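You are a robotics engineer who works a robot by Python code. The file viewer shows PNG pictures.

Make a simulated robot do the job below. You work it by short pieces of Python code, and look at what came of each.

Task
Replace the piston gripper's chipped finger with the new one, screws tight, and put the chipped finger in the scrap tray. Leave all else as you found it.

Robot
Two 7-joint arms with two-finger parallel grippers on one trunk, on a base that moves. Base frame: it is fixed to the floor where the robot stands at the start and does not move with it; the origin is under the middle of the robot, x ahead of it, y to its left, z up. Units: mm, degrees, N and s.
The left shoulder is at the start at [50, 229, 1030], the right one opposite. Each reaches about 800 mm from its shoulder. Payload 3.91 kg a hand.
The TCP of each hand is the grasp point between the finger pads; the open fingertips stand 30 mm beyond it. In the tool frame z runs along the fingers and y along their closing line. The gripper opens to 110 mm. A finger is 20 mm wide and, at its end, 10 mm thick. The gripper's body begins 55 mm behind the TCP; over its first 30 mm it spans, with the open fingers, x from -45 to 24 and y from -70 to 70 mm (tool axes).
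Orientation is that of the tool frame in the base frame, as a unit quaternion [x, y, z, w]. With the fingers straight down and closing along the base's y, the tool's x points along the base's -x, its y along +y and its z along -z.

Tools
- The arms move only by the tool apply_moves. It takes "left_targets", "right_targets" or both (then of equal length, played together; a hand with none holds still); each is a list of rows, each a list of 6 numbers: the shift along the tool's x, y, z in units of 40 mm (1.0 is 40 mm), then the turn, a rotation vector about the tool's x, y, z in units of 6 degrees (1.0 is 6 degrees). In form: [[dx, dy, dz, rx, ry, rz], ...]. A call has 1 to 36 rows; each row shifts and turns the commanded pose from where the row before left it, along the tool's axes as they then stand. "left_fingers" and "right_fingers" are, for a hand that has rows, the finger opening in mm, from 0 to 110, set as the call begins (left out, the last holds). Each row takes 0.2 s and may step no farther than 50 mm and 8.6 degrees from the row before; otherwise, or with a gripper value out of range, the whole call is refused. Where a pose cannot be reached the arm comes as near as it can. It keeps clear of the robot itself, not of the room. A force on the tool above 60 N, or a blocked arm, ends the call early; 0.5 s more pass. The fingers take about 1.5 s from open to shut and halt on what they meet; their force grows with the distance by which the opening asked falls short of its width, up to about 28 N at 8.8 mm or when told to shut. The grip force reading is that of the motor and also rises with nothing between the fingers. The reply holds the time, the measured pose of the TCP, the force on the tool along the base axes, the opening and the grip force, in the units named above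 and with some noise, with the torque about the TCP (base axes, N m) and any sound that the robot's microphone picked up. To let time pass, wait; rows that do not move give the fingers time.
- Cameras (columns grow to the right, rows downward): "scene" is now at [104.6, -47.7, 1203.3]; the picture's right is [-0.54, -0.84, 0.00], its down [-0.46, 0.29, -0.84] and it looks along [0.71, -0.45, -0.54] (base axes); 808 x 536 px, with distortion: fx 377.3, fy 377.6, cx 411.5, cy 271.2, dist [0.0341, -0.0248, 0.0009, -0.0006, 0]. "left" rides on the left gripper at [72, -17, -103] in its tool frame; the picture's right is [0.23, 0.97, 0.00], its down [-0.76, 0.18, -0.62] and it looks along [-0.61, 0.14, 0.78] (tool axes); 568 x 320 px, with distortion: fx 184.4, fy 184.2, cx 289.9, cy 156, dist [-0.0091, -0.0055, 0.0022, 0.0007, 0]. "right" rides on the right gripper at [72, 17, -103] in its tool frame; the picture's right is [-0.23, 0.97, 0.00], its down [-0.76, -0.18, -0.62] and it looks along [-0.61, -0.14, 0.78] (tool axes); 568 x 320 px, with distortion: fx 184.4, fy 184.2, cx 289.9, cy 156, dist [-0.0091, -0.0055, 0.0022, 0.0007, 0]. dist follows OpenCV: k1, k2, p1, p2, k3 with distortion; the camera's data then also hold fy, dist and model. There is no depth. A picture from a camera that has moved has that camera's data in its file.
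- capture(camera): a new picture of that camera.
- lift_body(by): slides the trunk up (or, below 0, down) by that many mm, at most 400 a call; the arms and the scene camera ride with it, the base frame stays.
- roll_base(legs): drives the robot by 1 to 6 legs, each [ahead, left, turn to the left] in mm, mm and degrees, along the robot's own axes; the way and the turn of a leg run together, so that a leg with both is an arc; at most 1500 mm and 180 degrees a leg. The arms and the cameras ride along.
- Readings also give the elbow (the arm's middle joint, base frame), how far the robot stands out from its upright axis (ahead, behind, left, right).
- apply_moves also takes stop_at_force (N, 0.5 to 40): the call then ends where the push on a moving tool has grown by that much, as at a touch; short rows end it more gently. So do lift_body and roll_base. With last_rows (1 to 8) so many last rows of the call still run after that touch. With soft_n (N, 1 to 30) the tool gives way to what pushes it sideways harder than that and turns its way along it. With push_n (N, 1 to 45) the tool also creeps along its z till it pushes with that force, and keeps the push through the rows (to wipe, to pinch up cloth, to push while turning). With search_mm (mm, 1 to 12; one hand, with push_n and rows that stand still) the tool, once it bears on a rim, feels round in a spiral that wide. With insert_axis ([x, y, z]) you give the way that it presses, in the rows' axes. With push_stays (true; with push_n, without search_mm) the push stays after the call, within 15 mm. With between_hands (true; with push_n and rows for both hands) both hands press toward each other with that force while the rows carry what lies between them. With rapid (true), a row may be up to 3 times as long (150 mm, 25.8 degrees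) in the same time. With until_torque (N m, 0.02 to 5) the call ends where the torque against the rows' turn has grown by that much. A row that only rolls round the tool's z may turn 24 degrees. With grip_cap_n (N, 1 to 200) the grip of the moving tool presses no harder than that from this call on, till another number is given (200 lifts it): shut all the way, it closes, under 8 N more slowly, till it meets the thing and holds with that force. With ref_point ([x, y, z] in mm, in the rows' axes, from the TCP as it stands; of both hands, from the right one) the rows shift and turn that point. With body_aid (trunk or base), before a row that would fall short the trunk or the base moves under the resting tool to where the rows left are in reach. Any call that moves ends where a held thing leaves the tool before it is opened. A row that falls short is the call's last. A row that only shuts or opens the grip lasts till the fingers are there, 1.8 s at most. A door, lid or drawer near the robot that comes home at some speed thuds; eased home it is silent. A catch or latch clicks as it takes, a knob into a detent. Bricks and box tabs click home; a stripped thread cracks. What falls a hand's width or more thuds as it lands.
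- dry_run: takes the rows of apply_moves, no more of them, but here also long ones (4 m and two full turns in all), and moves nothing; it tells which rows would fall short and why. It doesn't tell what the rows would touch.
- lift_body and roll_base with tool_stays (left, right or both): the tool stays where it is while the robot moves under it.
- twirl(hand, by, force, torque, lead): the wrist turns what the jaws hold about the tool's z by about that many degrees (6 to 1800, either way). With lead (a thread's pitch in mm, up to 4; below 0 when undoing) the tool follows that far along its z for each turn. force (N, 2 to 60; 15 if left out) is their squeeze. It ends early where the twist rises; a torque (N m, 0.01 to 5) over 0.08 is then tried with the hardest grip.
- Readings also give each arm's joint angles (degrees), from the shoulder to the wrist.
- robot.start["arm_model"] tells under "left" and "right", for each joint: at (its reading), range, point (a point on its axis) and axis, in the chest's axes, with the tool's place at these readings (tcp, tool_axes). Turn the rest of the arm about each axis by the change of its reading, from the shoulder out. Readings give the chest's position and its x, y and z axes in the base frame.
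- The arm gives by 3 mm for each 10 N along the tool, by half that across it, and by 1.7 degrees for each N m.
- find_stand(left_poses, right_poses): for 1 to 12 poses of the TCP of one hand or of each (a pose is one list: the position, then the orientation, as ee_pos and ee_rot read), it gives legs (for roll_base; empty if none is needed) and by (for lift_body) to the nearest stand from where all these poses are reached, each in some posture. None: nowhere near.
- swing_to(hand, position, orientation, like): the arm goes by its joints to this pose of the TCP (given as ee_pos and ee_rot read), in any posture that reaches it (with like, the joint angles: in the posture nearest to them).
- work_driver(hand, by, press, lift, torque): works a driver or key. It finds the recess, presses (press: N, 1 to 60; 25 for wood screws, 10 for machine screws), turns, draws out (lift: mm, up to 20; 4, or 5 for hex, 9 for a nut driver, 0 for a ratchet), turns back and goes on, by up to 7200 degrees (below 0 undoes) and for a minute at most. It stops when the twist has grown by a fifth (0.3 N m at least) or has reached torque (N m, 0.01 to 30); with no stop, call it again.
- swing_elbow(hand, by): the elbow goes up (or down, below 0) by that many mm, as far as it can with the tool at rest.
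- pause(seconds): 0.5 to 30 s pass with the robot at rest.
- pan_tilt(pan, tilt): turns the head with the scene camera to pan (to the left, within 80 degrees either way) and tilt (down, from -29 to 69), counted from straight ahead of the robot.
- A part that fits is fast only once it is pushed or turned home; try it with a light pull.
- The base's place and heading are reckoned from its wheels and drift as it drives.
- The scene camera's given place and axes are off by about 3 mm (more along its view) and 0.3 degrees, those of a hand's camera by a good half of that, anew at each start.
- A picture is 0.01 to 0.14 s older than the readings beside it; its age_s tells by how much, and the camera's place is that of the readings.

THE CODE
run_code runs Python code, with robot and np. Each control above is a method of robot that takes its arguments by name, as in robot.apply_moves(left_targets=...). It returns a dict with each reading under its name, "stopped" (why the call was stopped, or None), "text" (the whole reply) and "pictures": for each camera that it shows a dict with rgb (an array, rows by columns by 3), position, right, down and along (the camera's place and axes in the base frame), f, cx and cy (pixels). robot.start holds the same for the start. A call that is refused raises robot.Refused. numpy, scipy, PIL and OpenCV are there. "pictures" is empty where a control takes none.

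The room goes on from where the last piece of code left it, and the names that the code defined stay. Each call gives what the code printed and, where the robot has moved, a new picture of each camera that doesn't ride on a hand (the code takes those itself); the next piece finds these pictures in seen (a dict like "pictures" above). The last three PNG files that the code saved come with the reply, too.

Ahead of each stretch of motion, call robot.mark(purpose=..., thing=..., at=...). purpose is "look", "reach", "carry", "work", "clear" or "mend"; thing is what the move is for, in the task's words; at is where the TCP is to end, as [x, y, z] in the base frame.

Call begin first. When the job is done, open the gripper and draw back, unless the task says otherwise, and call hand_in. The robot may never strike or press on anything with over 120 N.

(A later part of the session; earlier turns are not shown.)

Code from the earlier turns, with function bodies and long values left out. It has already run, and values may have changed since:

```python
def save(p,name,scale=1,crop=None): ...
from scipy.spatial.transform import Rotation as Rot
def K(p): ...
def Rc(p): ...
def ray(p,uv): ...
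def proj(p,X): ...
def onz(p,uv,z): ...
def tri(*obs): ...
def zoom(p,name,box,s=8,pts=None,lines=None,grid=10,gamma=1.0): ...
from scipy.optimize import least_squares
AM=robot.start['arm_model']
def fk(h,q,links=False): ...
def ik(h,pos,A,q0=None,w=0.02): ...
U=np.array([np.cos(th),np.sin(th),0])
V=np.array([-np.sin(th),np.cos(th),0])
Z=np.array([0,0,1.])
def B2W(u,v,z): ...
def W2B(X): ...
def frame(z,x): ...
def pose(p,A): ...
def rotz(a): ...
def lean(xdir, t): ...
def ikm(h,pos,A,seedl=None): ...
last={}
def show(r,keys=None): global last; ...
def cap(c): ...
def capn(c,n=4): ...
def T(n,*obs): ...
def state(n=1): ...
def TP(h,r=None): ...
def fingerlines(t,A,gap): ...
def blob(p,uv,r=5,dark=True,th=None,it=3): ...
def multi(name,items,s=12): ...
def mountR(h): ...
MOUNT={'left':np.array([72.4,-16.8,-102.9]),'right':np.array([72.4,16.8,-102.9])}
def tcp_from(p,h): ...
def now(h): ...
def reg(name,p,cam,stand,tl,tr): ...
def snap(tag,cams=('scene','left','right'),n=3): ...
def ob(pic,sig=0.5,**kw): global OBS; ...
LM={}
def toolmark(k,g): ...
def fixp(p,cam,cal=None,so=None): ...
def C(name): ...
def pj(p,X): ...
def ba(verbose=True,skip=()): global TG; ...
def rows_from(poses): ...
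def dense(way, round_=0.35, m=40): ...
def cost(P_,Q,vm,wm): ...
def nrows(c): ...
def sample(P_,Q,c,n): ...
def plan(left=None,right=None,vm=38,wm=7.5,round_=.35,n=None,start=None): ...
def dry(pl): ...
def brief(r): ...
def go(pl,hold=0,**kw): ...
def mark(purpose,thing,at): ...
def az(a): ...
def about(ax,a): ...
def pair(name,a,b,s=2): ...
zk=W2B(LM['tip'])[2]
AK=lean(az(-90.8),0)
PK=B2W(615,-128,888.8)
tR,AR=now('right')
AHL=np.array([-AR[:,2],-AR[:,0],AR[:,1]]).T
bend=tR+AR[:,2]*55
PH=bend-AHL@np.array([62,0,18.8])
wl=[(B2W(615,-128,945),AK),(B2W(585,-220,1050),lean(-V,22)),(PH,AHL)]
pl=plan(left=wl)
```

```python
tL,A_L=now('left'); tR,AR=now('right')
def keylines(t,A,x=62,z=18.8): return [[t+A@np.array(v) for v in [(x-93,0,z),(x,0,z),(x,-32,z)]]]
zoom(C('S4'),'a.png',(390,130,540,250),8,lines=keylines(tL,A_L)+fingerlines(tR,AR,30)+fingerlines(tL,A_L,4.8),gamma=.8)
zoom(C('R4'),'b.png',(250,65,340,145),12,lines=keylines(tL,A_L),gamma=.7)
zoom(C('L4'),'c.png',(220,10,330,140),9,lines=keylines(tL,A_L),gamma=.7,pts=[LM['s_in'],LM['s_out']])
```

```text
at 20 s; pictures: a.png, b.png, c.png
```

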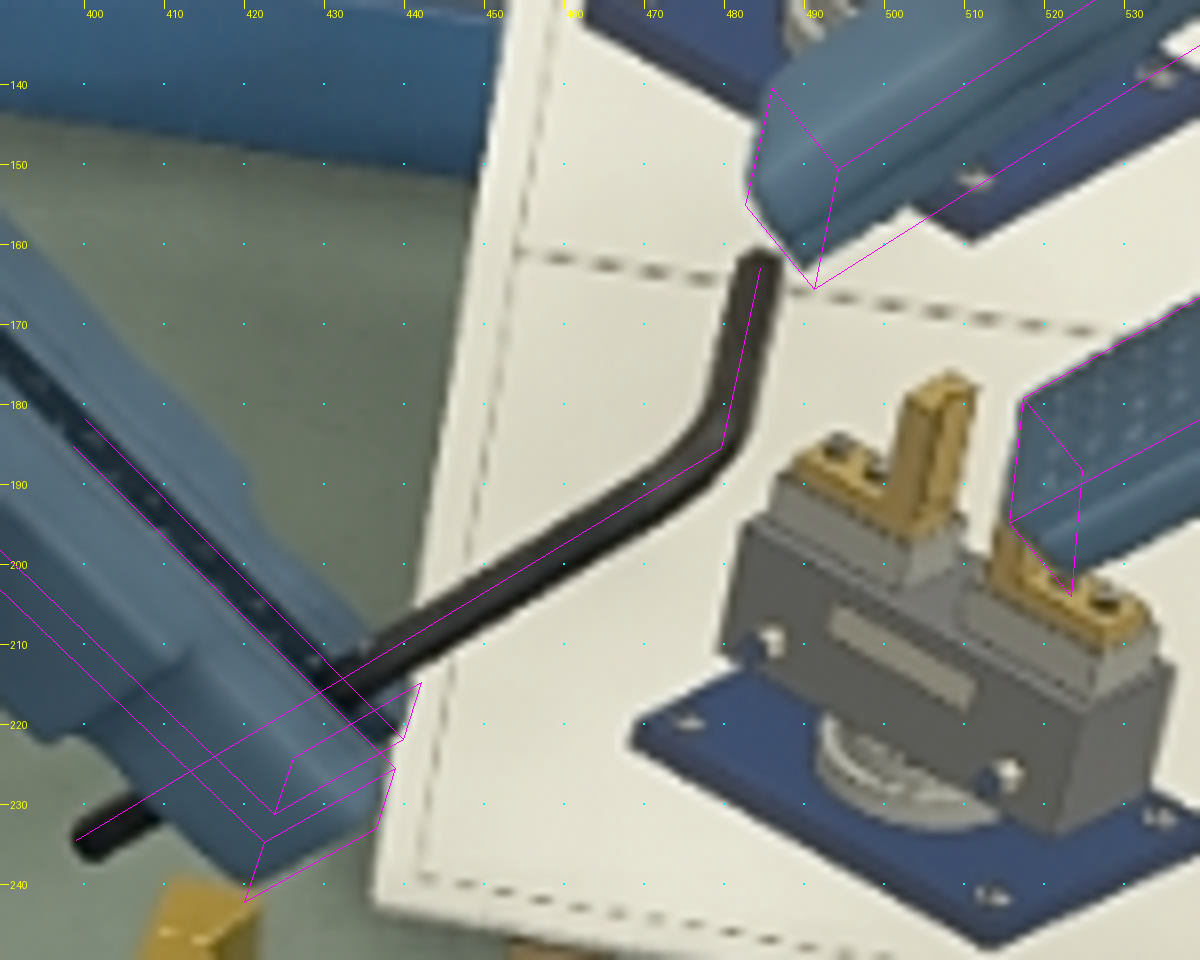

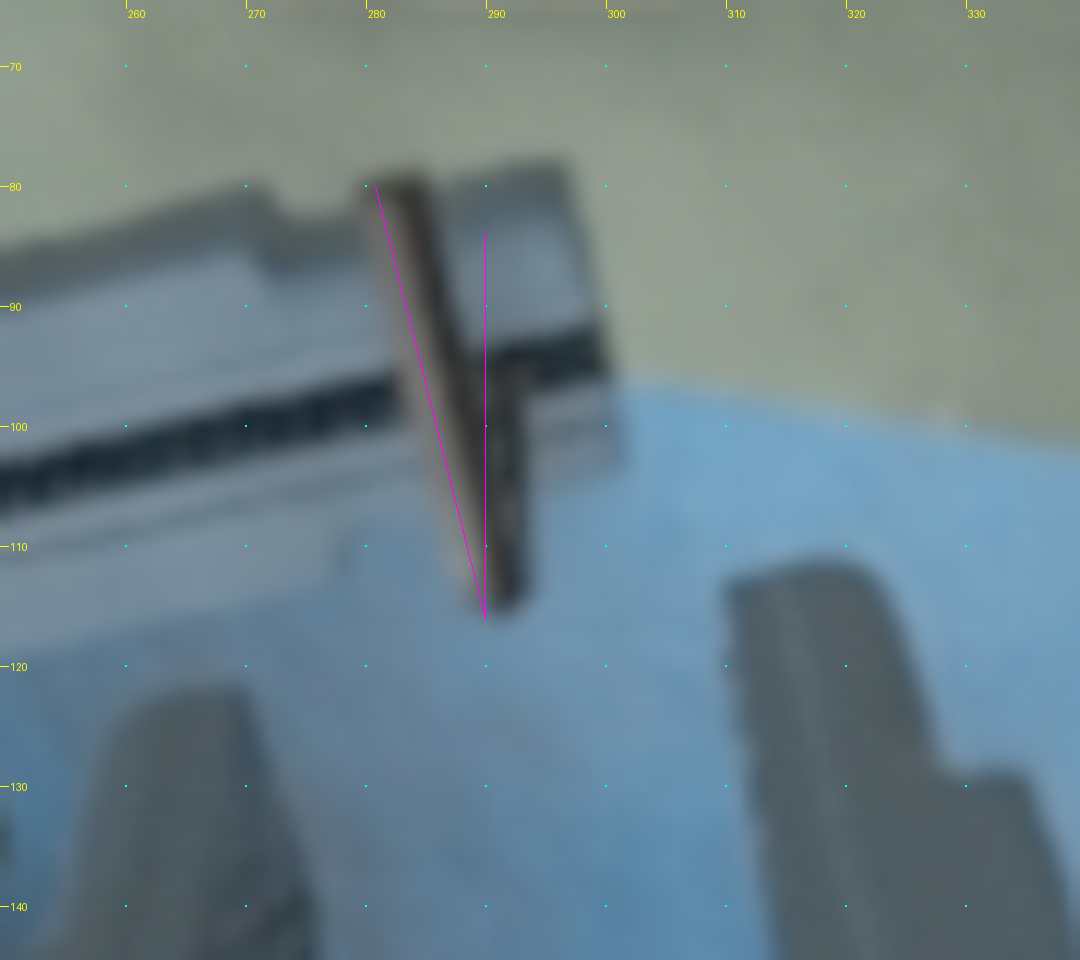

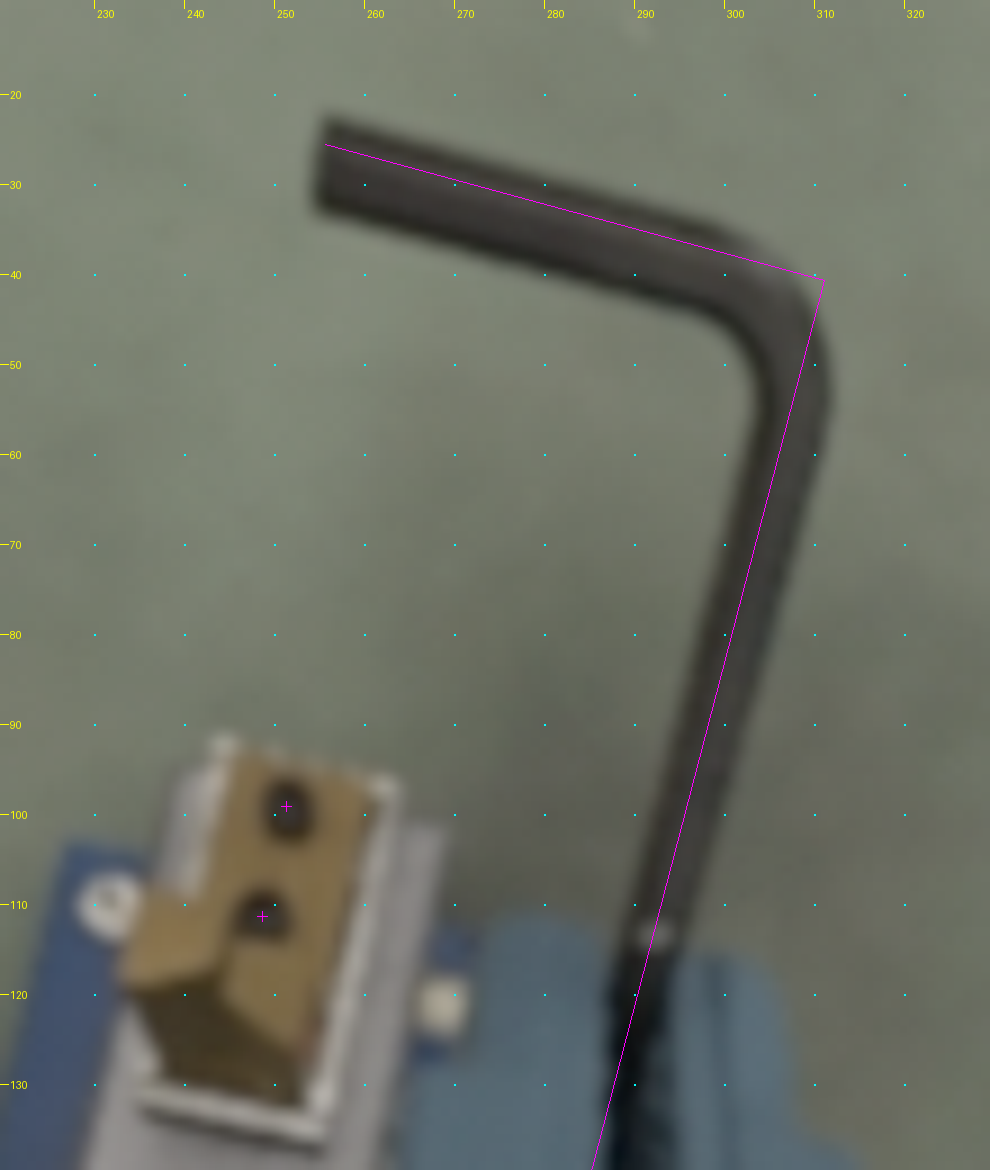

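```python
ob('L4',s_out=(251.5,99.6))
KL=np.array([60.7,0,19.3])
bend=tL+A_L@KL
ARg=np.array([-A_L[:,1],A_L[:,2],-A_L[:,0]]).T
PRg=bend+ARg[:,2]*2
print(AR.T@(PRg-tR),np.degrees(Rot.from_matrix(AR.T@ARg).as_rotvec()))
mark('reach','hex key',PRg)
r=go(plan(right=[(PRg,ARg)],vm=15),right_fingers=20)
tL,A_L=now('left'); tR,AR=now('right')
print('bend in right tool',AR.T@(tL+A_L@KL-tR),'dir',AR.T@(-A_L[:,0]))
snap('5')
zoom(C('S5'),'a.png',(380,130,560,250),7,lines=keylines(tL,A_L,60.7,19.3),gamma=.8)
zoom(C('R5'),'b.png',(240,60,350,190),9,lines=keylines(tL,A_L,60.7,19.3),gamma=.7)
```

```text
[-0.13745966 -1.3348994  54.92369183] [ 0.06414036 -0.23703285  0.10107108]
t 21.7 stopped: None
  ! right joints allow a turn about the tool's z of: [110.0, -250.0]
  left uvz [ 558.1 -384.4 1109.5] F [0.2, 0.8, 0.0] M [0.02, 0.02, -0.01] gap 4.8 grip 28.1 q [103.6, 59.8, -87.7, 126.3, -57.4, 55.6, -26.5]
  right uvz [ 558.8 -440.3 1140.5] F [1.0, -0.3, 0.3] M [-0.04, 0.01, -0.01] gap 19.3 grip 0.1 q [-49.7, 146.7, 67.8, 117.6, -38.6, 35.6, 61.6]
bend in right tool [-0.3907009   1.60418097  0.66874952] dir [0.00694729 0.00319641 0.99997076]
at 22 s; pictures: scene, a.png, b.png
```

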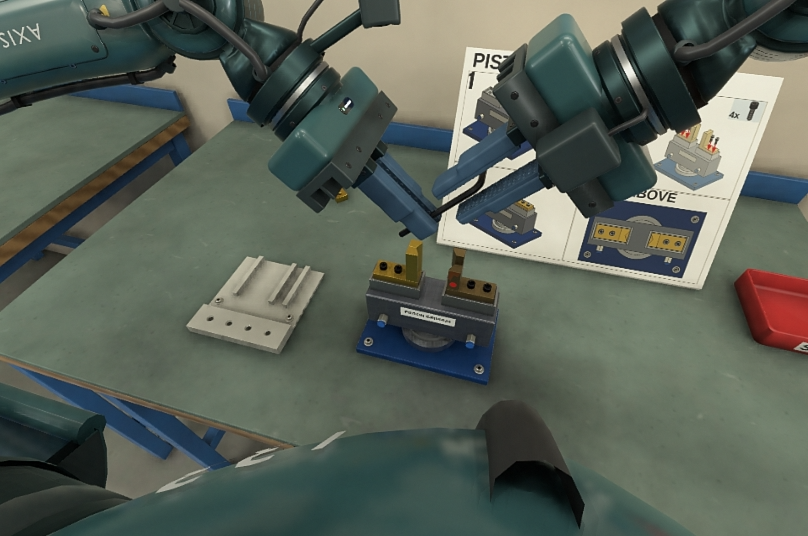

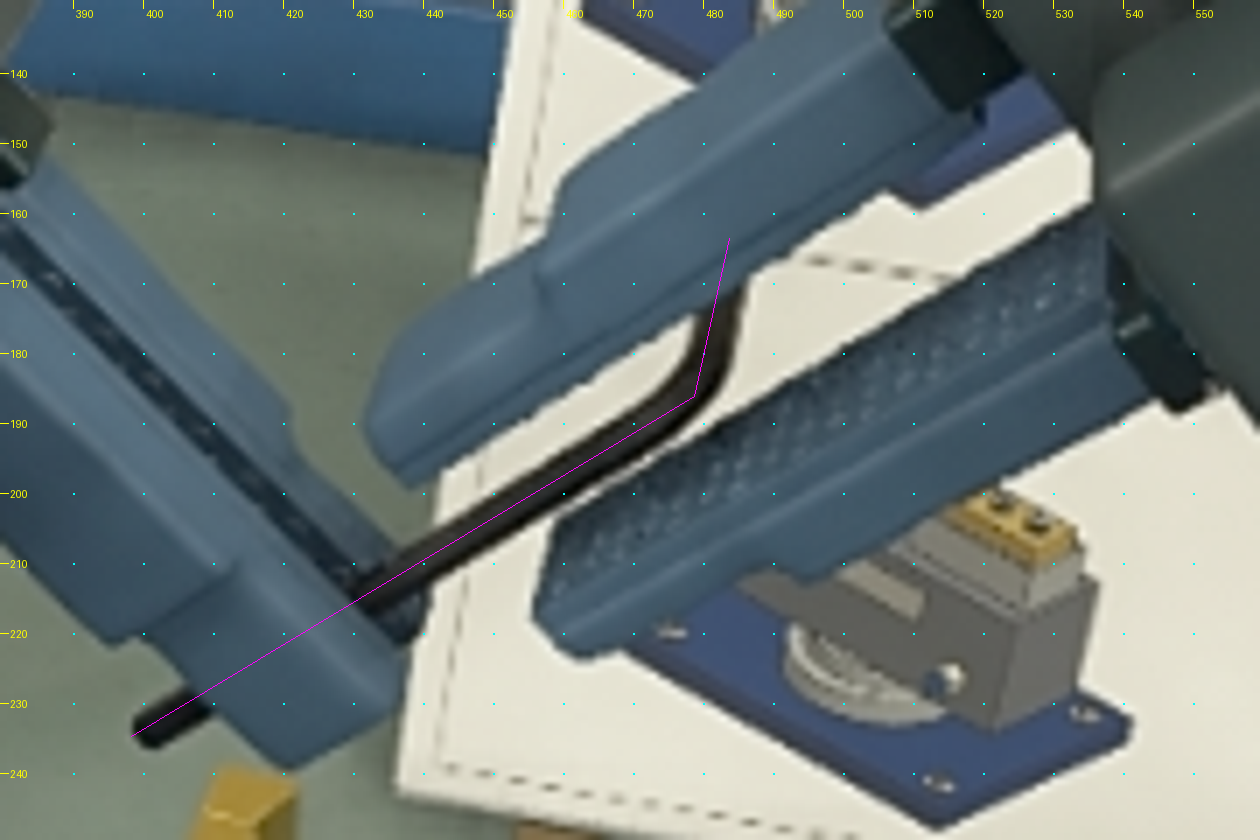

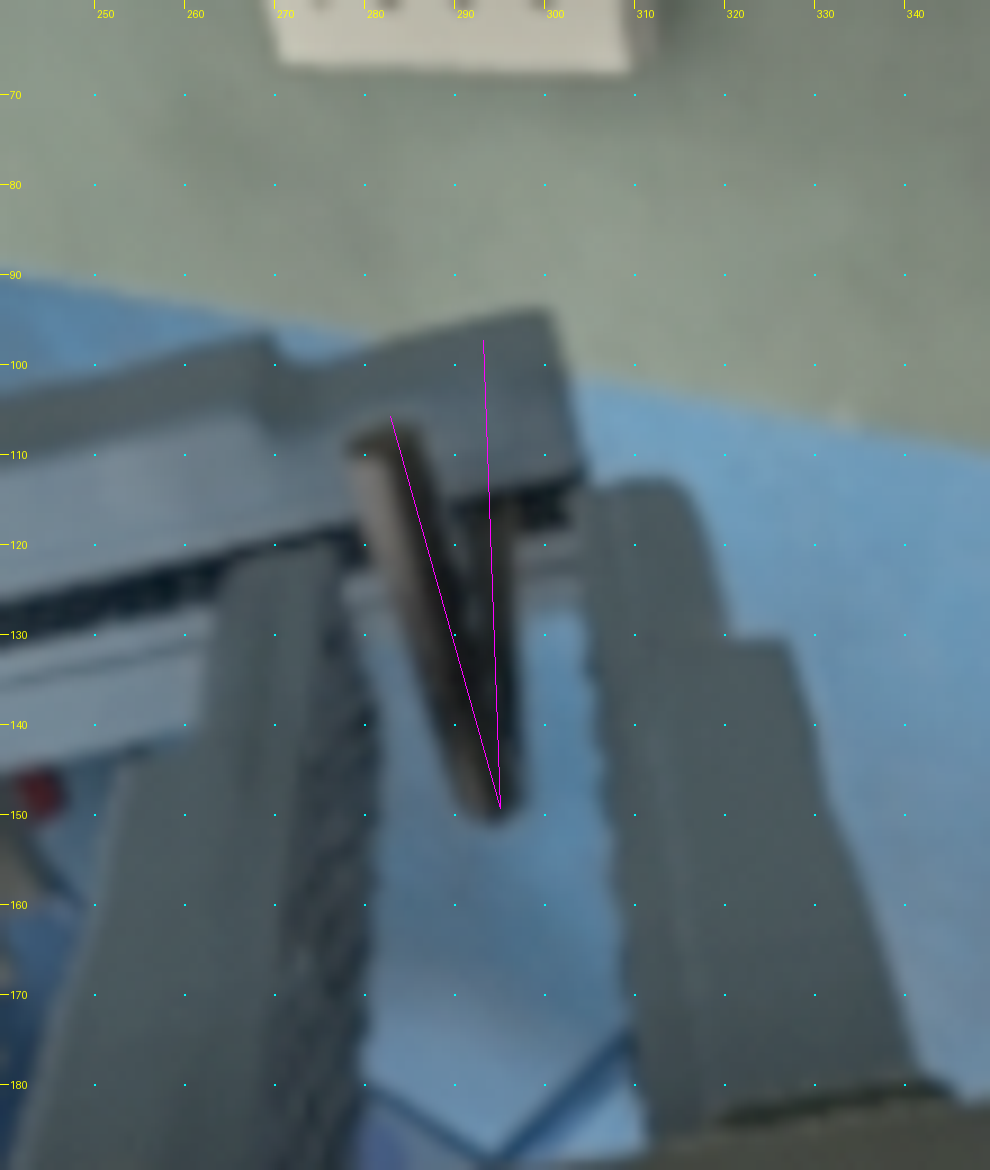

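```python
r=go({'right_targets':[[0,1.0/40,1.5/40,0,0,0],[0]*6,[0]*6,[0]*6]},right_fingers=0,grip_cap_n=200)
ob('S1',gt1=(405.3,251.2),gt3=(422.3,239.8),ct1=(463.5,254.8),ct2=(465.8,247.5),cl1=(460,271.5),fo1=(493.5,297),fo2=(496,282.3),jo1=(495,304.8),ji1=(442.3,292.8))
ob('R1',gt1=(552.8,73),gt3=(544.3,89.3),ct1=(510.8,87.7),ct2=(508.8,95.7),cl1=(507,76.5),fo1=(460.5,75.8),fo2=(456.5,90.3),jo1=(455.5,72.8),ji1=(497.5,64.5))
ba(['gt1','gt3','ct1','ct2','cl1','fo1','fo2','jo1','ji1','s_in','s_out'])
```

```text
t 22.5 stopped: None
  ! right joints allow a turn about the tool's z of: [110.0, -250.0]
  left uvz [ 557.8 -383.4 1110.4] F [-0.1, 0.9, 0.1] M [0.02, 0.02, -0.01] gap 4.8 grip 27.8 q [103.6, 59.8, -87.7, 126.2, -57.3, 55.6, -26.5]
  right uvz [ 559.5 -440.2 1136.6] F [-0.4, -0.9, 0.8] M [-0.01, -0.02, 0.02] gap 4.3 grip 27.8 q [-49.6, 146.9, 67.3, 118.0, -38.9, 34.9, 61.5]
rms 0.27 outl [('R1', 'gt1', [0.4, 1.8]), ('S1', 'gt1', [0.1, 1.3])]
scene [ 1.77  0.7  -2.34 -0.38  0.41 -0.02] [0.31 0.56 0.63 0.08 0.06 0.06]
left [ 1.33  1.46 -1.48 -0.1   0.18  0.12] [0.2  0.31 0.46 0.06 0.06 0.07]
right [-1.58 -1.96  2.82 -0.06 -0.07  0.15] [0.16 0.29 0.44 0.06 0.05 0.06]
tool [ 23.45  45.39  24.93 -64.06   9.47  55.52  30.05] {0: array([ 0.33,  3.32, -0.13]), 1: array([0., 0., 0.])}
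cl1 [ 593.2 -434.7  997.5] [0.6 0.7 0.9]
ct1 [ 605.9 -435.2 1010.7] [0.7 0.8 0.9]
ct2 [ 616.2 -435.9 1013. ] [0.6 0.8 0.9]
fo1 [ 592.3 -477.   966. ] [0.7 0.7 1.1]
fo2 [ 615.1 -477.4  966.6] [0.8 0.8 1.1]
gt1 [ 602.4 -369.5 1001.9] [1.1 1.1 1. ]
gt3 [ 616.9 -385.8 1012.4] [0.6 0.9 0.9]
ji1 [ 589.3 -418.   959.1] [0.6 0.8 1. ]
jo1 [ 588.4 -480.4  957.9] [0.7 0.7 1.1]
s_in [ 604.2 -448.6  969.6] [0.3 0.4 0.6]
s_out [ 603.9 -467.7  969.4] [0.3 0.4 0.6]
at 23 s; pictures: scene
```

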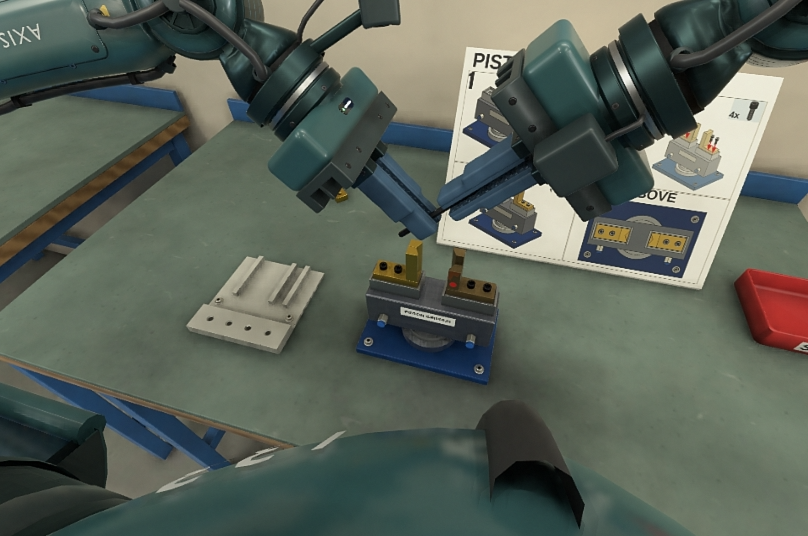

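```python
tL,A_L=now('left'); tR,AR=now('right')
HAND=dict(left=(tL,A_L),right=(tR,AR))
print('bend in right tool',AR.T@(tL+A_L@KL-tR),'dir',AR.T@(-A_L[:,0]))
PARK=(B2W(570,-255,1135),lean(-V,40))
mark('clear','hex key',PARK[0])
r=go({'left_targets':[[0]*6]},left_fingers=24)
r=go(plan(left=[(tL-A_L[:,2]*50,A_L),PARK]))
snap('6',('scene','right'))
tR,AR=now('right')
def keyR(t,A,tipz=91): return [[t+A@np.array(v) for v in [(0,0,tipz),(0,0,tipz-92.7),(32,0,tipz-92.7)]]]
zoom(C('S6'),'a.png',(380,130,560,250),7,lines=keyR(tR,AR),gamma=.8)
zoom(C('R6'),'b.png',(250,70,340,170),10,lines=keyR(tR,AR),gamma=.7)
```

```text
bend in right tool [-1.45479123 -2.53881005 -2.08573729] dir [0.00180294 0.00237616 0.99999555]
t 23.3 stopped: None
  ! left joints allow a turn about the tool's z of: [150.0, -240.0]
  left uvz [ 558.6 -383.6 1110.3] F [0.1, 0.1, -0.1] M [0.0, -0.02, 0.02] gap 23.5 grip 0.1 q [103.8, 59.9, -87.8, 126.5, -57.8, 55.5, -26.3]
  right uvz [ 559.6 -440.1 1136.7] F [-0.2, 0.7, -0.3] M [0.0, 0.02, -0.01] gap 4.3 grip 27.9 q [-49.6, 146.9, 67.3, 118.0, -38.9, 34.8, 61.5]
t 25.2 stopped: None
  ! left joints allow a turn about the tool's z of: [130.0, -220.0]
  left uvz [ 570.1 -254.4 1132.5] F [0.4, -0.8, 0.1] M [0.04, 0.0, 0.0] gap 23.5 grip 0.0 q [106.1, 75.4, -84.8, 117.5, -48.0, 77.2, -44.1]
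  right uvz [ 559.7 -440.2 1136.7] F [0.3, 0.6, -0.2] M [0.0, -0.01, 0.0] gap 4.3 grip 27.9 q [-49.5, 146.8, 67.5, 117.9, -38.8, 35.0, 61.5]
at 25 s; pictures: scene, a.png, b.png
```

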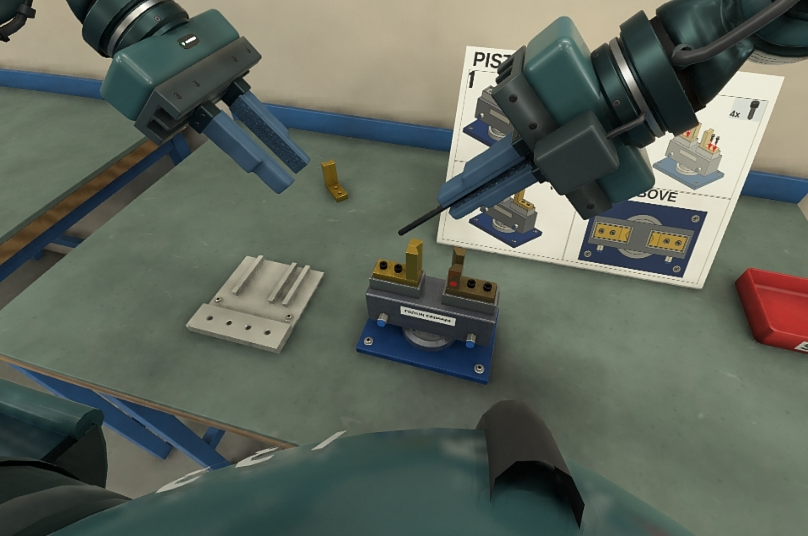

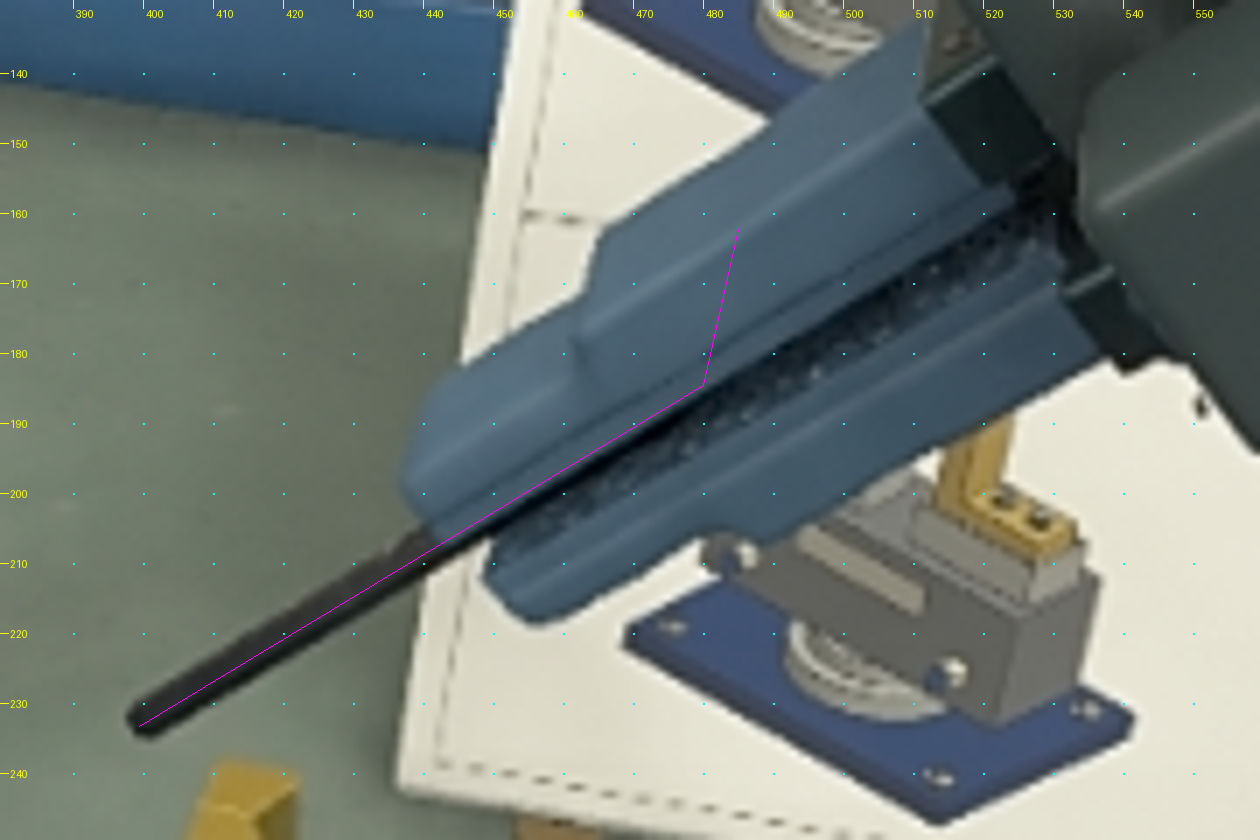

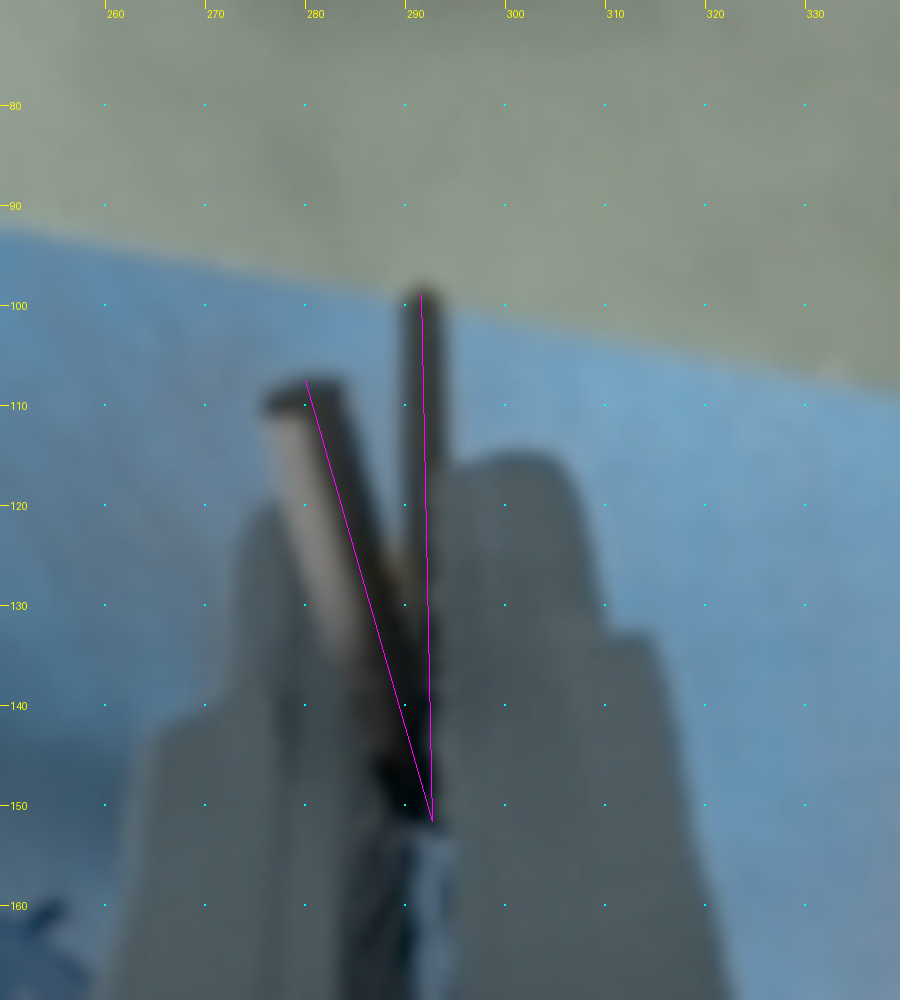

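```python
TIP=np.array([-0.5,0,91.])
AD=lean(U,0)
def tcp_for(tip,A,off=None): return np.array(tip)-A@(TIP if off is None else off)
A1=about(U,12)@AD
w=[(tcp_for(B2W(596,-462,1040),A1),A1),(tcp_for(B2W(603.9,-467.7,984),AD),AD)]
pl=plan(right=w,vm=22); print(robot.dry_run(**pl)['text'])
mark('carry','hex key to the outer screw',w[-1][0])
r=go(pl,hold=1)
snap('7')
tR,AR=now('right'); print('tip',W2B(tR+AR@TIP),'z axis',W2B(AR[:,2]))
top=lambda n: LM[n]+3*Z
zoom(C('S7'),'a.png',(430,220,520,320),10,lines=keyR(tR,AR),pts=[top('s_in'),top('s_out')],gamma=.7)
zoom(C('R7'),'b.png',(240,60,340,140),12,lines=keyR(tR,AR),pts=[top('s_in'),top('s_out')],gamma=.6)
save(C('L7'),'c.png',2)
```

```text
right hand would fall short: row 4, 5, 6, 7, 8, 9, 10 (row 4: joint 1, 2 at its end (1 is at the shoulder); short by 10.0 mm and 6.0 degrees; another posture of the arm reaches the last pose; with body_aid the robot looks for a place from which the rows are in reach)
t 26.4 stopped: None
  ! right hand out of reach, approached as far as the arm can: row 4 (row 4: joint 1, 2 at its end (1 is at the shoulder); short by 10.0 mm and 6.0 degrees)
  ! right joints allow a turn about the tool's z of: [90.0, -250.0]
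  left uvz [ 569.9 -254.8 1132.6] F [0.4, -1.0, -0.6] M [0.02, -0.01, 0.0] gap 23.5 grip 0.1 q [106.1, 75.4, -84.8, 117.5, -48.1, 77.1, -44.1]
  right uvz [ 570.9 -455.6 1137.3] F [-0.3, 0.2, 0.1] M [-0.03, 0.01, 0.0] gap 4.3 grip 28.0 q [-65.7, 146.7, 88.7, 113.1, -60.3, 59.4, 78.8]
tip [ 570.82081934 -404.35432077 1062.13550226] z axis [ 0.00474005  0.56322002 -0.82629338]
at 26 s; pictures: scene, a.png, b.png, c.png
```

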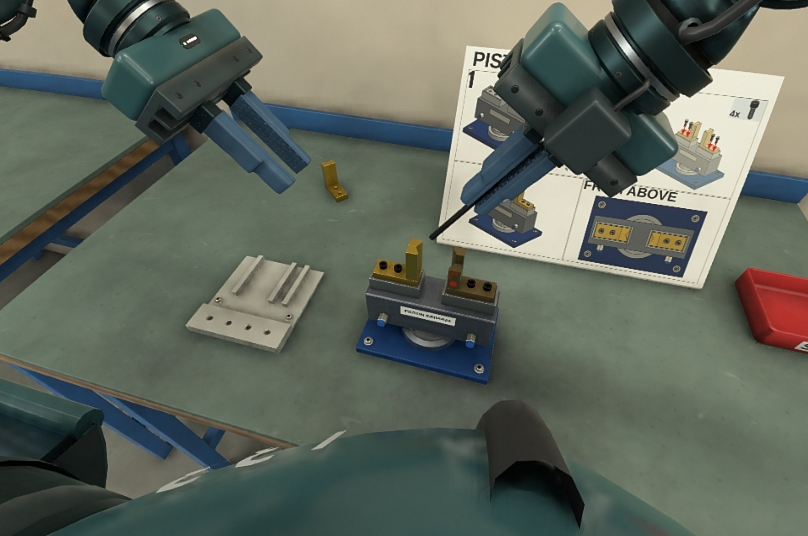

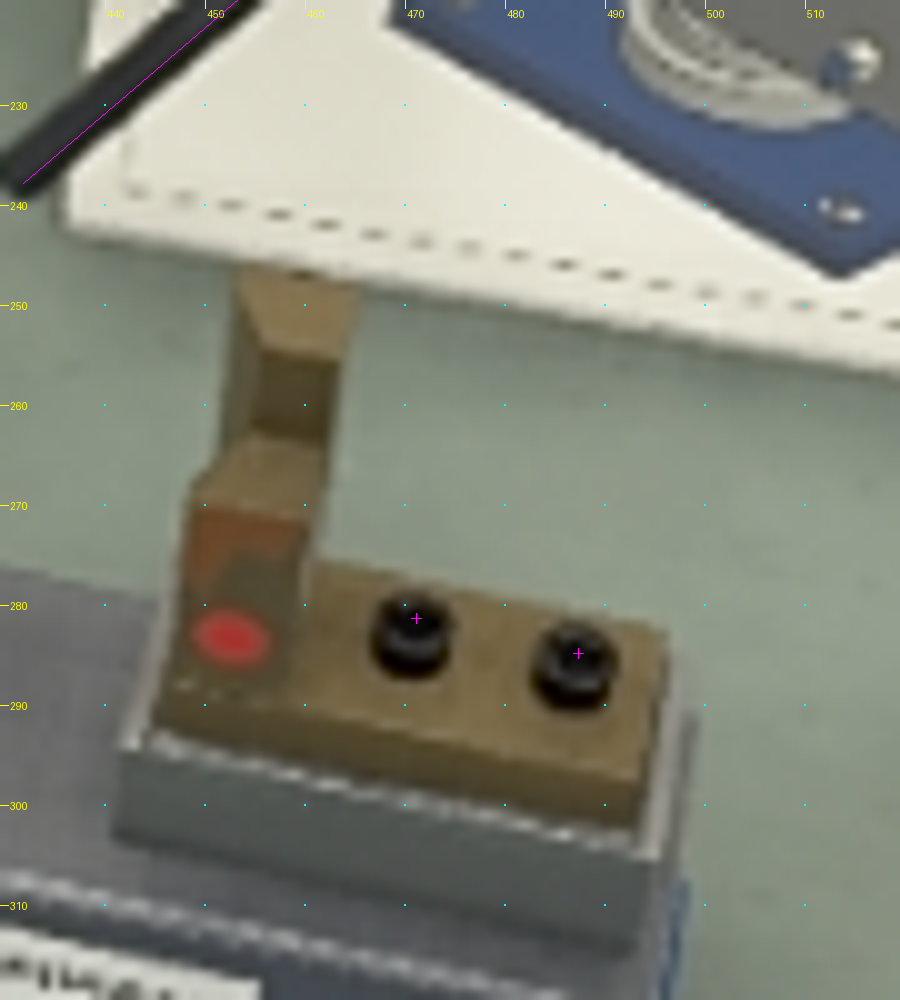

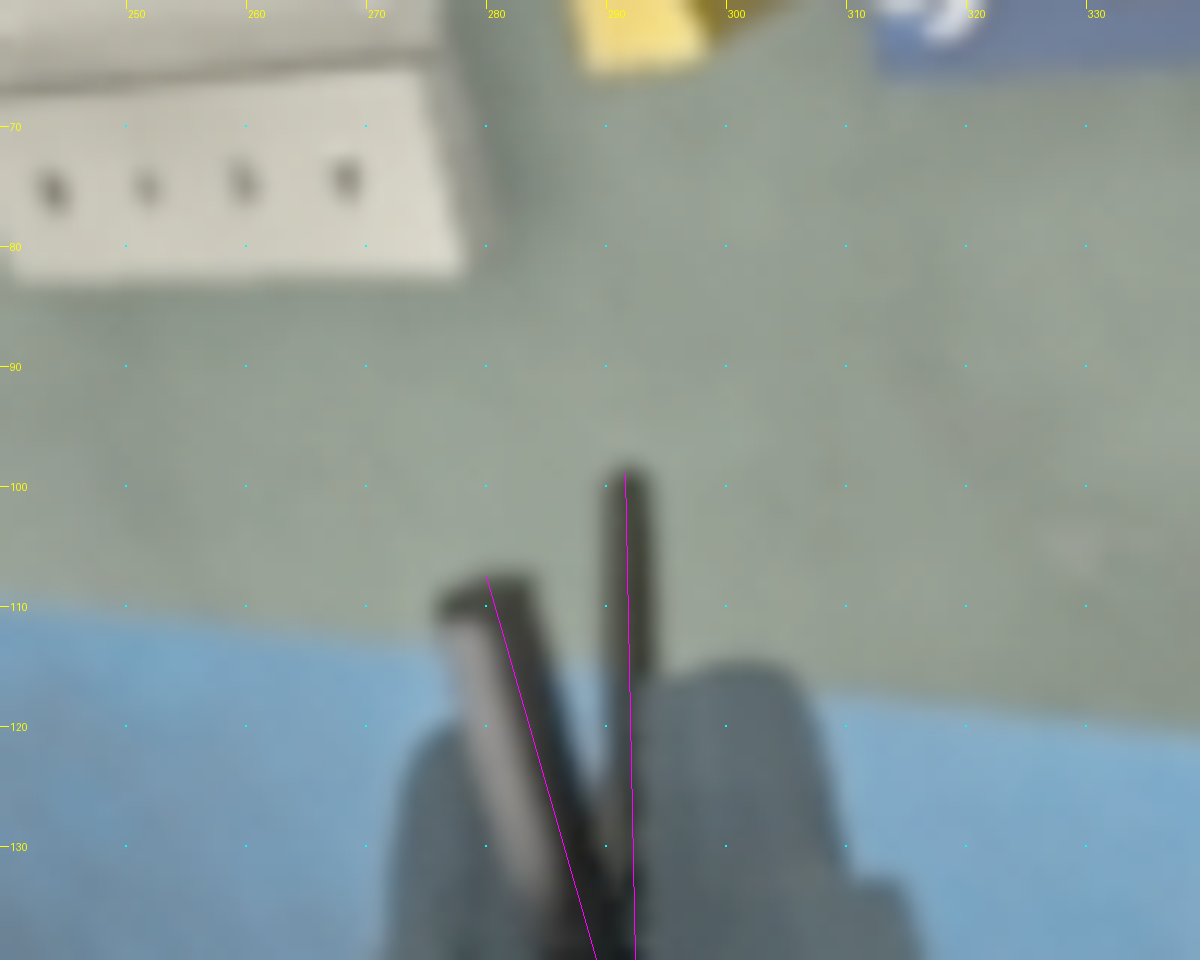

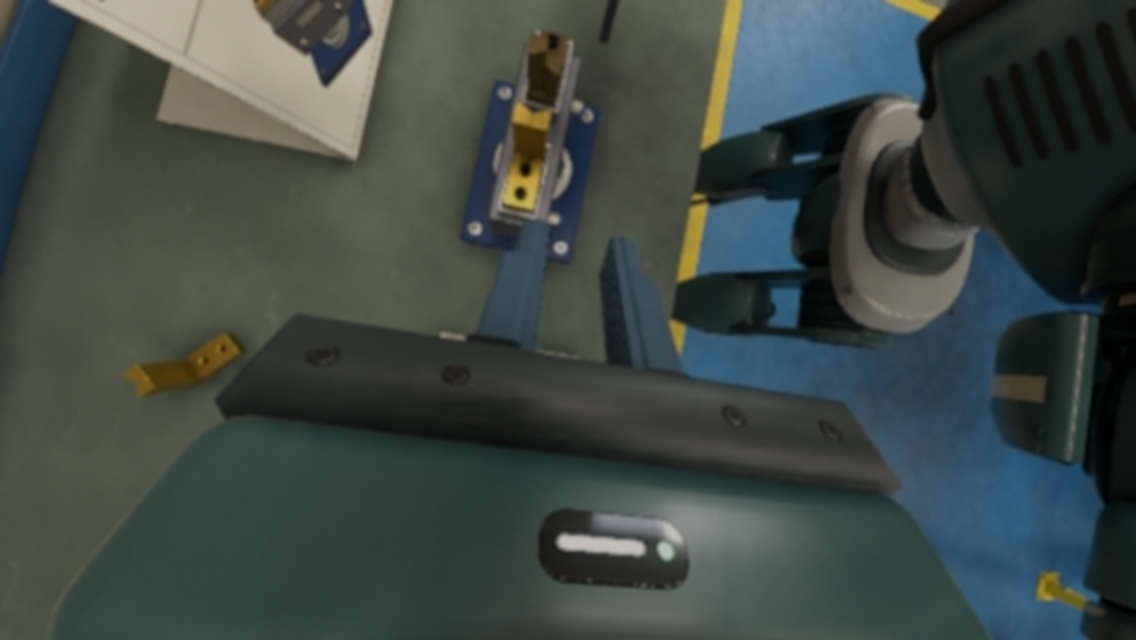

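```python
def chest():
    return np.array(last['chest position']),np.array(last['chest axes']).T
c,Rb=chest(); print(c,Rb)
def family(h,p,A,seed,jidx=0,vals=range(-66,171,15)):
    c,Rb=chest(); pos=Rb.T@(p-c); Ac=Rb.T@A; rg=np.array(AM[h]['range'])
    for v in vals:
        def f(q):
            T_,B=fk(h,q); return np.r_[T_-pos,np.degrees(Rot.from_matrix(B@Ac.T).as_rotvec())*3,3*(q[jidx]-v)]
        q0=np.array(seed,float);q0[jidx]=v
        s=least_squares(f,q0,max_nfev=60); q=(s.x+180)%360-180
        ok=np.all((q>=rg[:,0])&(q<=rg[:,1]))
        if s.cost<1: print(q.round(0),ok,'elbow',W2B(Rb@fk(h,q,True)[2][3]+c).round(0))
print('elbow now',W2B(last['right_elbow']))
pt=tcp_for(B2W(603.9,-460,980),AD)
family('right',pt,AD,[-50,146,67,110,-38,80,60],0,range(-66,70,12))
print()
family('right',pt,AD,[111,14,-104,100,-71,78,37],0,range(70,171,12))
```

```text
[ 353.7 -365.7 1159.1] [[ 0.9417 -0.3364 -0.0003]
 [ 0.3364  0.9417 -0.0001]
 [ 0.0003  0.      1.    ]]
elbow now [ 499.61778492 -852.34210796 1270.2       ]
[-66. 166.  81.  97. -67.  85.  80.] False elbow [ 534. -752. 1281.]
[-54. 170.  67.  97. -55.  74.  74.] False elbow [ 507. -735. 1334.]
[-42. 176.  53.  97. -39.  63.  63.] False elbow [ 470. -700. 1382.]
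[ -30. -172.   38.   97.  -15.   55.   46.] False elbow [ 420. -640. 1416.]
[ -18. -152.   20.   97.   22.   57.   17.] False elbow [ 356. -542. 1409.]
[ 54. -73.  26.  97.  98. 120. -17.] False elbow [ 348. -402. 1115.]
[ 66. -77.  43.  97.  93. 114. -18.] False elbow [ 337. -396. 1139.]

[  70.   -0.  -48.   97. -111.  132.   81.] False elbow [ 549. -682. 1066.]
[ 82.   8. -62.  97. -95. 117.  85.] False elbow [ 561. -725. 1125.]
[ 94.  13. -76.  97. -84. 104.  85.] True elbow [ 558. -747. 1185.]
[106.  14. -90.  97. -74.  92.  83.] True elbow [ 546. -755. 1244.]
[ 118.   13. -103.   97.  -63.   81.   78.] True elbow [ 526. -748. 1299.]
[ 130.    9. -117.   97.  -50.   70.   71.] True elbow [ 496. -726. 1351.]
[ 142.    0. -131.   97.  -32.   60.   59.] True elbow [ 455. -684. 1395.]
[ 154.  -14. -147.   97.   -4.   54.   37.] False elbow [ 400. -613. 1420.]
[ 166.  -40. -168.   97.   39.   63.    4.] False elbow [ 331. -493. 1382.]
at 26 s; pictures: none, as the robot has not moved
```

```python
q0=np.array(last['right_joint angles'])
pe=B2W(595,-480,1140)
qe,e=ik('right',Rb.T@(pe-c),Rb.T@AD,[118,13,-100,97,-65,90,80]); print(qe,e)
for s in np.linspace(0,1,11):
    q=q0+(qe-q0)*s; T_,B,pts=fk('right',q,True); T_=Rb@T_+c;B=Rb@B
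    print(round(s,1),'tcp',W2B(T_).round(0),'tip',W2B(T_+B@TIP).round(0),'cam',W2B(T_+B@MOUNT['right']).round(0),'elbow',W2B(Rb@pts[3]+c).round(0))
```

```text
[121.  17. -95.  96. -60.  92.  78.] 0.0
0.0 tcp [ 571. -453. 1137.] tip [ 572. -402. 1062.] cam [ 643. -525. 1213.] elbow [ 498. -851. 1270.]
0.1 tcp [ 638. -579. 1163.] tip [ 661. -542. 1084.] cam [ 674. -660. 1254.] elbow [ 423. -907. 1310.]
0.2 tcp [ 654. -707. 1194.] tip [ 692. -678. 1117.] cam [ 659. -798. 1283.] elbow [ 344. -954. 1305.]
0.3 tcp [ 640. -804. 1196.] tip [ 684. -772. 1123.] cam [ 624. -905. 1271.] elbow [ 285. -987. 1260.]
0.4 tcp [ 628. -846. 1169.] tip [ 673. -803. 1102.] cam [ 606. -959. 1222.] elbow [  265. -1003.  1193.]
0.5 tcp [ 635. -825. 1136.] tip [ 673. -767. 1078.] cam [ 624. -948. 1167.] elbow [  289. -1002.  1129.]
0.6 tcp [ 652. -754. 1123.] tip [ 675. -683. 1072.] cam [ 666. -879. 1140.] elbow [ 349. -982. 1091.]
0.7 tcp [ 654. -656. 1132.] tip [ 658. -583. 1079.] cam [ 702. -772. 1152.] elbow [ 425. -946. 1095.]
0.8 tcp [ 634. -563. 1145.] tip [ 622. -501. 1079.] cam [ 710. -656. 1186.] elbow [ 490. -896. 1143.]
0.9 tcp [ 606. -500. 1146.] tip [ 591. -465. 1063.] cam [ 691. -559. 1219.] elbow [ 523. -835. 1223.]
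1.0 tcp [ 594. -482. 1140.] tip [ 593. -483. 1049.] cam [ 666. -498. 1243.] elbow [ 513. -769. 1313.]
at 26 s; pictures: none, as the robot has not moved
```

```python
pe=B2W(595,-495,1150)
qe,e=ik('right',Rb.T@(pe-c),Rb.T@AD,[118,16,-95,97,-65,90,80]); print(qe,e)
mark('mend','hex key to the outer screw (other arm posture)',pe)
try:
    r=robot.swing_to(hand='right',position=[float(x) for x in pe],orientation=[float(x) for x in Rot.from_matrix(AD).as_quat()],like=[float(x) for x in qe]); brief(r)
except robot.Refused as ex: print('refused',ex)
```

```text
[120.  20. -92.  97. -61.  94.  77.] 0.0
refused it found no way there; nothing moved
at 26 s; pictures: scene
```

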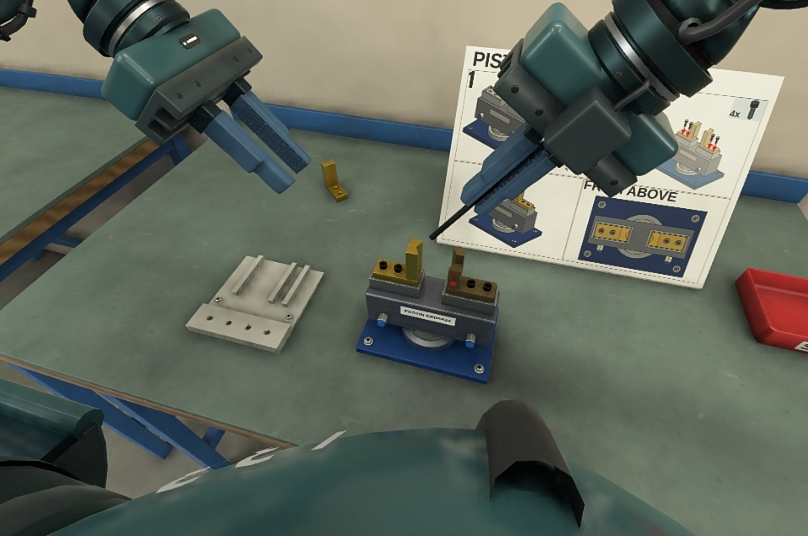

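```python
qm=q0+(qe-q0)*0.52; qm[3]=120
for a,b in ((q0,qm),(qm,qe)):
  for s in np.linspace(0,1,6):
    q=a+(b-a)*s; T_,B,pts=fk('right',q,True); T_=Rb@T_+c;B=Rb@B
    print(round(s,1),'tcp',W2B(T_).round(0),'tip',W2B(T_+B@TIP).round(0),'cam',W2B(T_+B@MOUNT['right']).round(0),'elbow',W2B(Rb@pts[3]+c).round(0))
T_,B=fk('right',qm); pm=Rb@T_+c; Am=Rb@B
def swing(h,p,A,q):
    r=robot.swing_to(hand=h,position=[float(x) for x in p],orientation=[float(x) for x in Rot.from_matrix(A).as_quat()],like=[float(x) for x in q]); brief(r); return r
mark('mend','hex key to the outer screw (other arm posture)',pe)
try:
    swing('right',pm,Am,qm)
    swing('right',pe,AD,qe)
except robot.Refused as ex: print('refused',ex)
```

```text
0.0 tcp [ 571. -453. 1137.] tip [ 572. -402. 1062.] cam [ 643. -525. 1213.] elbow [ 498. -851. 1270.]
0.2 tcp [ 621. -577. 1154.] tip [ 643. -541. 1073.] cam [ 661. -653. 1247.] elbow [ 421. -908. 1311.]
0.4 tcp [ 626. -692. 1174.] tip [ 659. -664. 1094.] cam [ 641. -776. 1268.] elbow [ 340. -955. 1305.]
0.6 tcp [ 605. -767. 1170.] tip [ 642. -735. 1093.] cam [ 606. -863. 1253.] elbow [ 281. -988. 1258.]
0.8 tcp [ 588. -784. 1147.] tip [ 622. -739. 1075.] cam [ 589. -893. 1211.] elbow [  264. -1004.  1189.]
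1.0 tcp [ 581. -745. 1126.] tip [ 606. -686. 1062.] cam [ 600. -862. 1172.] elbow [  294. -1001.  1125.]
0.0 tcp [ 581. -745. 1126.] tip [ 606. -686. 1062.] cam [ 600. -862. 1172.] elbow [  294. -1001.  1125.]
0.2 tcp [ 599. -699. 1126.] tip [ 612. -631. 1067.] cam [ 637. -816. 1159.] elbow [ 353. -982. 1094.]
0.4 tcp [ 608. -632. 1135.] tip [ 606. -564. 1075.] cam [ 669. -737. 1170.] elbow [ 424. -948. 1101.]
0.6 tcp [ 602. -563. 1145.] tip [ 589. -507. 1075.] cam [ 683. -647. 1197.] elbow [ 485. -902. 1147.]
0.8 tcp [ 593. -514. 1149.] tip [ 580. -481. 1065.] cam [ 678. -567. 1227.] elbow [ 517. -846. 1222.]
1.0 tcp [ 595. -495. 1152.] tip [ 595. -494. 1061.] cam [ 667. -513. 1255.] elbow [ 511. -785. 1308.]
refused it found no way there; nothing moved
at 26 s; pictures: scene
```

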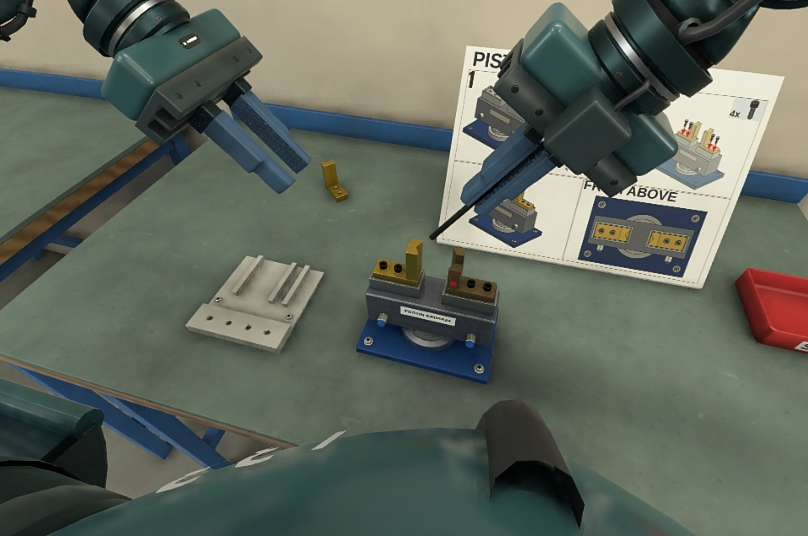

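```python
tR,AR=now('right')
for v in (-600,-700,-760):
    pl=plan(right=[(B2W(585,v,1160),AR)]); print(v,robot.dry_run(**pl)['text'])
for v in (-700,-760,-800):
    pl=plan(right=[(B2W(585,v,1160),AD)]); print(v,robot.dry_run(**pl)['text'])
for v in (-700,-760,-800):
    print(v); family('right',B2W(585,v,1160),AR,[-20,120,40,120,-40,70,70],0,range(-60,100,20)); family('right',B2W(585,v,1160),AR,[60,60,-40,120,-60,70,70],0,range(20,170,20))
```

```text
-600 every row is in reach
-700 every row is in reach
-760 every row is in reach
-700 every row is in reach
-760 every row is in reach
-800 every row is in reach
-700
[-60. 110.  85. 110. -47.  84.  45.] True elbow [ 359. -981. 1219.]
[-40. 112.  60. 110. -41.  79.  39.] True elbow [ 344. -976. 1254.]
[-20. 120.  33. 110. -30.  71.  29.] True elbow [ 324. -957. 1310.]
[ 60.  43. -12. 110. -72. 120.  66.] False elbow [ 460. -906. 1062.]
[ 80.  65. -46. 110. -58.  97.  55.] True elbow [ 397. -970. 1147.]
[ 60.  43. -12. 110. -72. 120.  66.] False elbow [ 460. -906. 1062.]
[ 80.  65. -46. 110. -58.  97.  55.] True elbow [ 397. -970. 1147.]
[100.  69. -72. 110. -52.  89.  49.] True elbow [ 374. -979. 1187.]
[120.  70. -95. 110. -47.  84.  45.] True elbow [ 359. -981. 1219.]
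[ 140.   68. -120.  110.  -41.   79.   39.] True elbow [ 344. -976. 1254.]
[ 160.   60. -147.  110.  -30.   71.   29.] True elbow [ 324. -957. 1310.]
-760
[-60. 104.  85. 105. -47.  91.  37.] True elbow [ 334. -991. 1205.]
[-40. 106.  61. 105. -43.  88.  33.] True elbow [ 323. -989. 1230.]
[-20. 112.  35. 105. -36.  82.  26.] True elbow [ 309. -979. 1271.]
[ 60.  58. -16. 105. -65. 115.  53.] False elbow [ 406. -957. 1092.]
[ 80.  72. -48. 105. -56. 101.  44.] True elbow [ 362. -986. 1153.]
[ 60.  58. -16. 105. -65. 115.  53.] False elbow [ 406. -957. 1092.]
[ 80.  72. -48. 105. -56. 101.  44.] True elbow [ 362. -986. 1153.]
[100.  75. -72. 105. -51.  95.  40.] True elbow [ 345. -991. 1182.]
[120.  76. -95. 105. -47.  91.  37.] True elbow [ 334. -991. 1205.]
[ 140.   74. -119.  105.  -43.   88.   33.] True elbow [ 323. -989. 1230.]
[ 160.   68. -145.  105.  -36.   82.   26.] True elbow [ 309. -979. 1271.]
-800
[-60. 102.  85. 100. -48.  96.  31.] True elbow [ 322. -995. 1198.]
[-40. 103.  61. 100. -45.  93.  28.] True elbow [ 313. -994. 1219.]
[-20. 108.  36. 100. -39.  88.  23.] True elbow [ 302. -987. 1252.]
[ 60.  65. -18. 100. -63. 115.  45.] False elbow [ 380. -974. 1107.]
[ 80.  75. -48. 100. -55. 104.  38.] True elbow [ 344. -992. 1156.]
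[ 60.  65. -18. 100. -63. 115.  45.] False elbow [ 380. -974. 1107.]
[ 80.  75. -48. 100. -55. 104.  38.] True elbow [ 344. -992. 1156.]
[100.  78. -72. 100. -51. 100.  34.] True elbow [ 331. -995. 1180.]
[120.  78. -95. 100. -48.  96.  31.] True elbow [ 322. -995. 1198.]
[ 140.   77. -119.  100.  -45.   93.   28.] True elbow [ 313. -994. 1219.]
[ 160.   72. -144.  100.  -39.   88.   23.] True elbow [ 302. -987. 1252.]
at 26 s; pictures: scene
```

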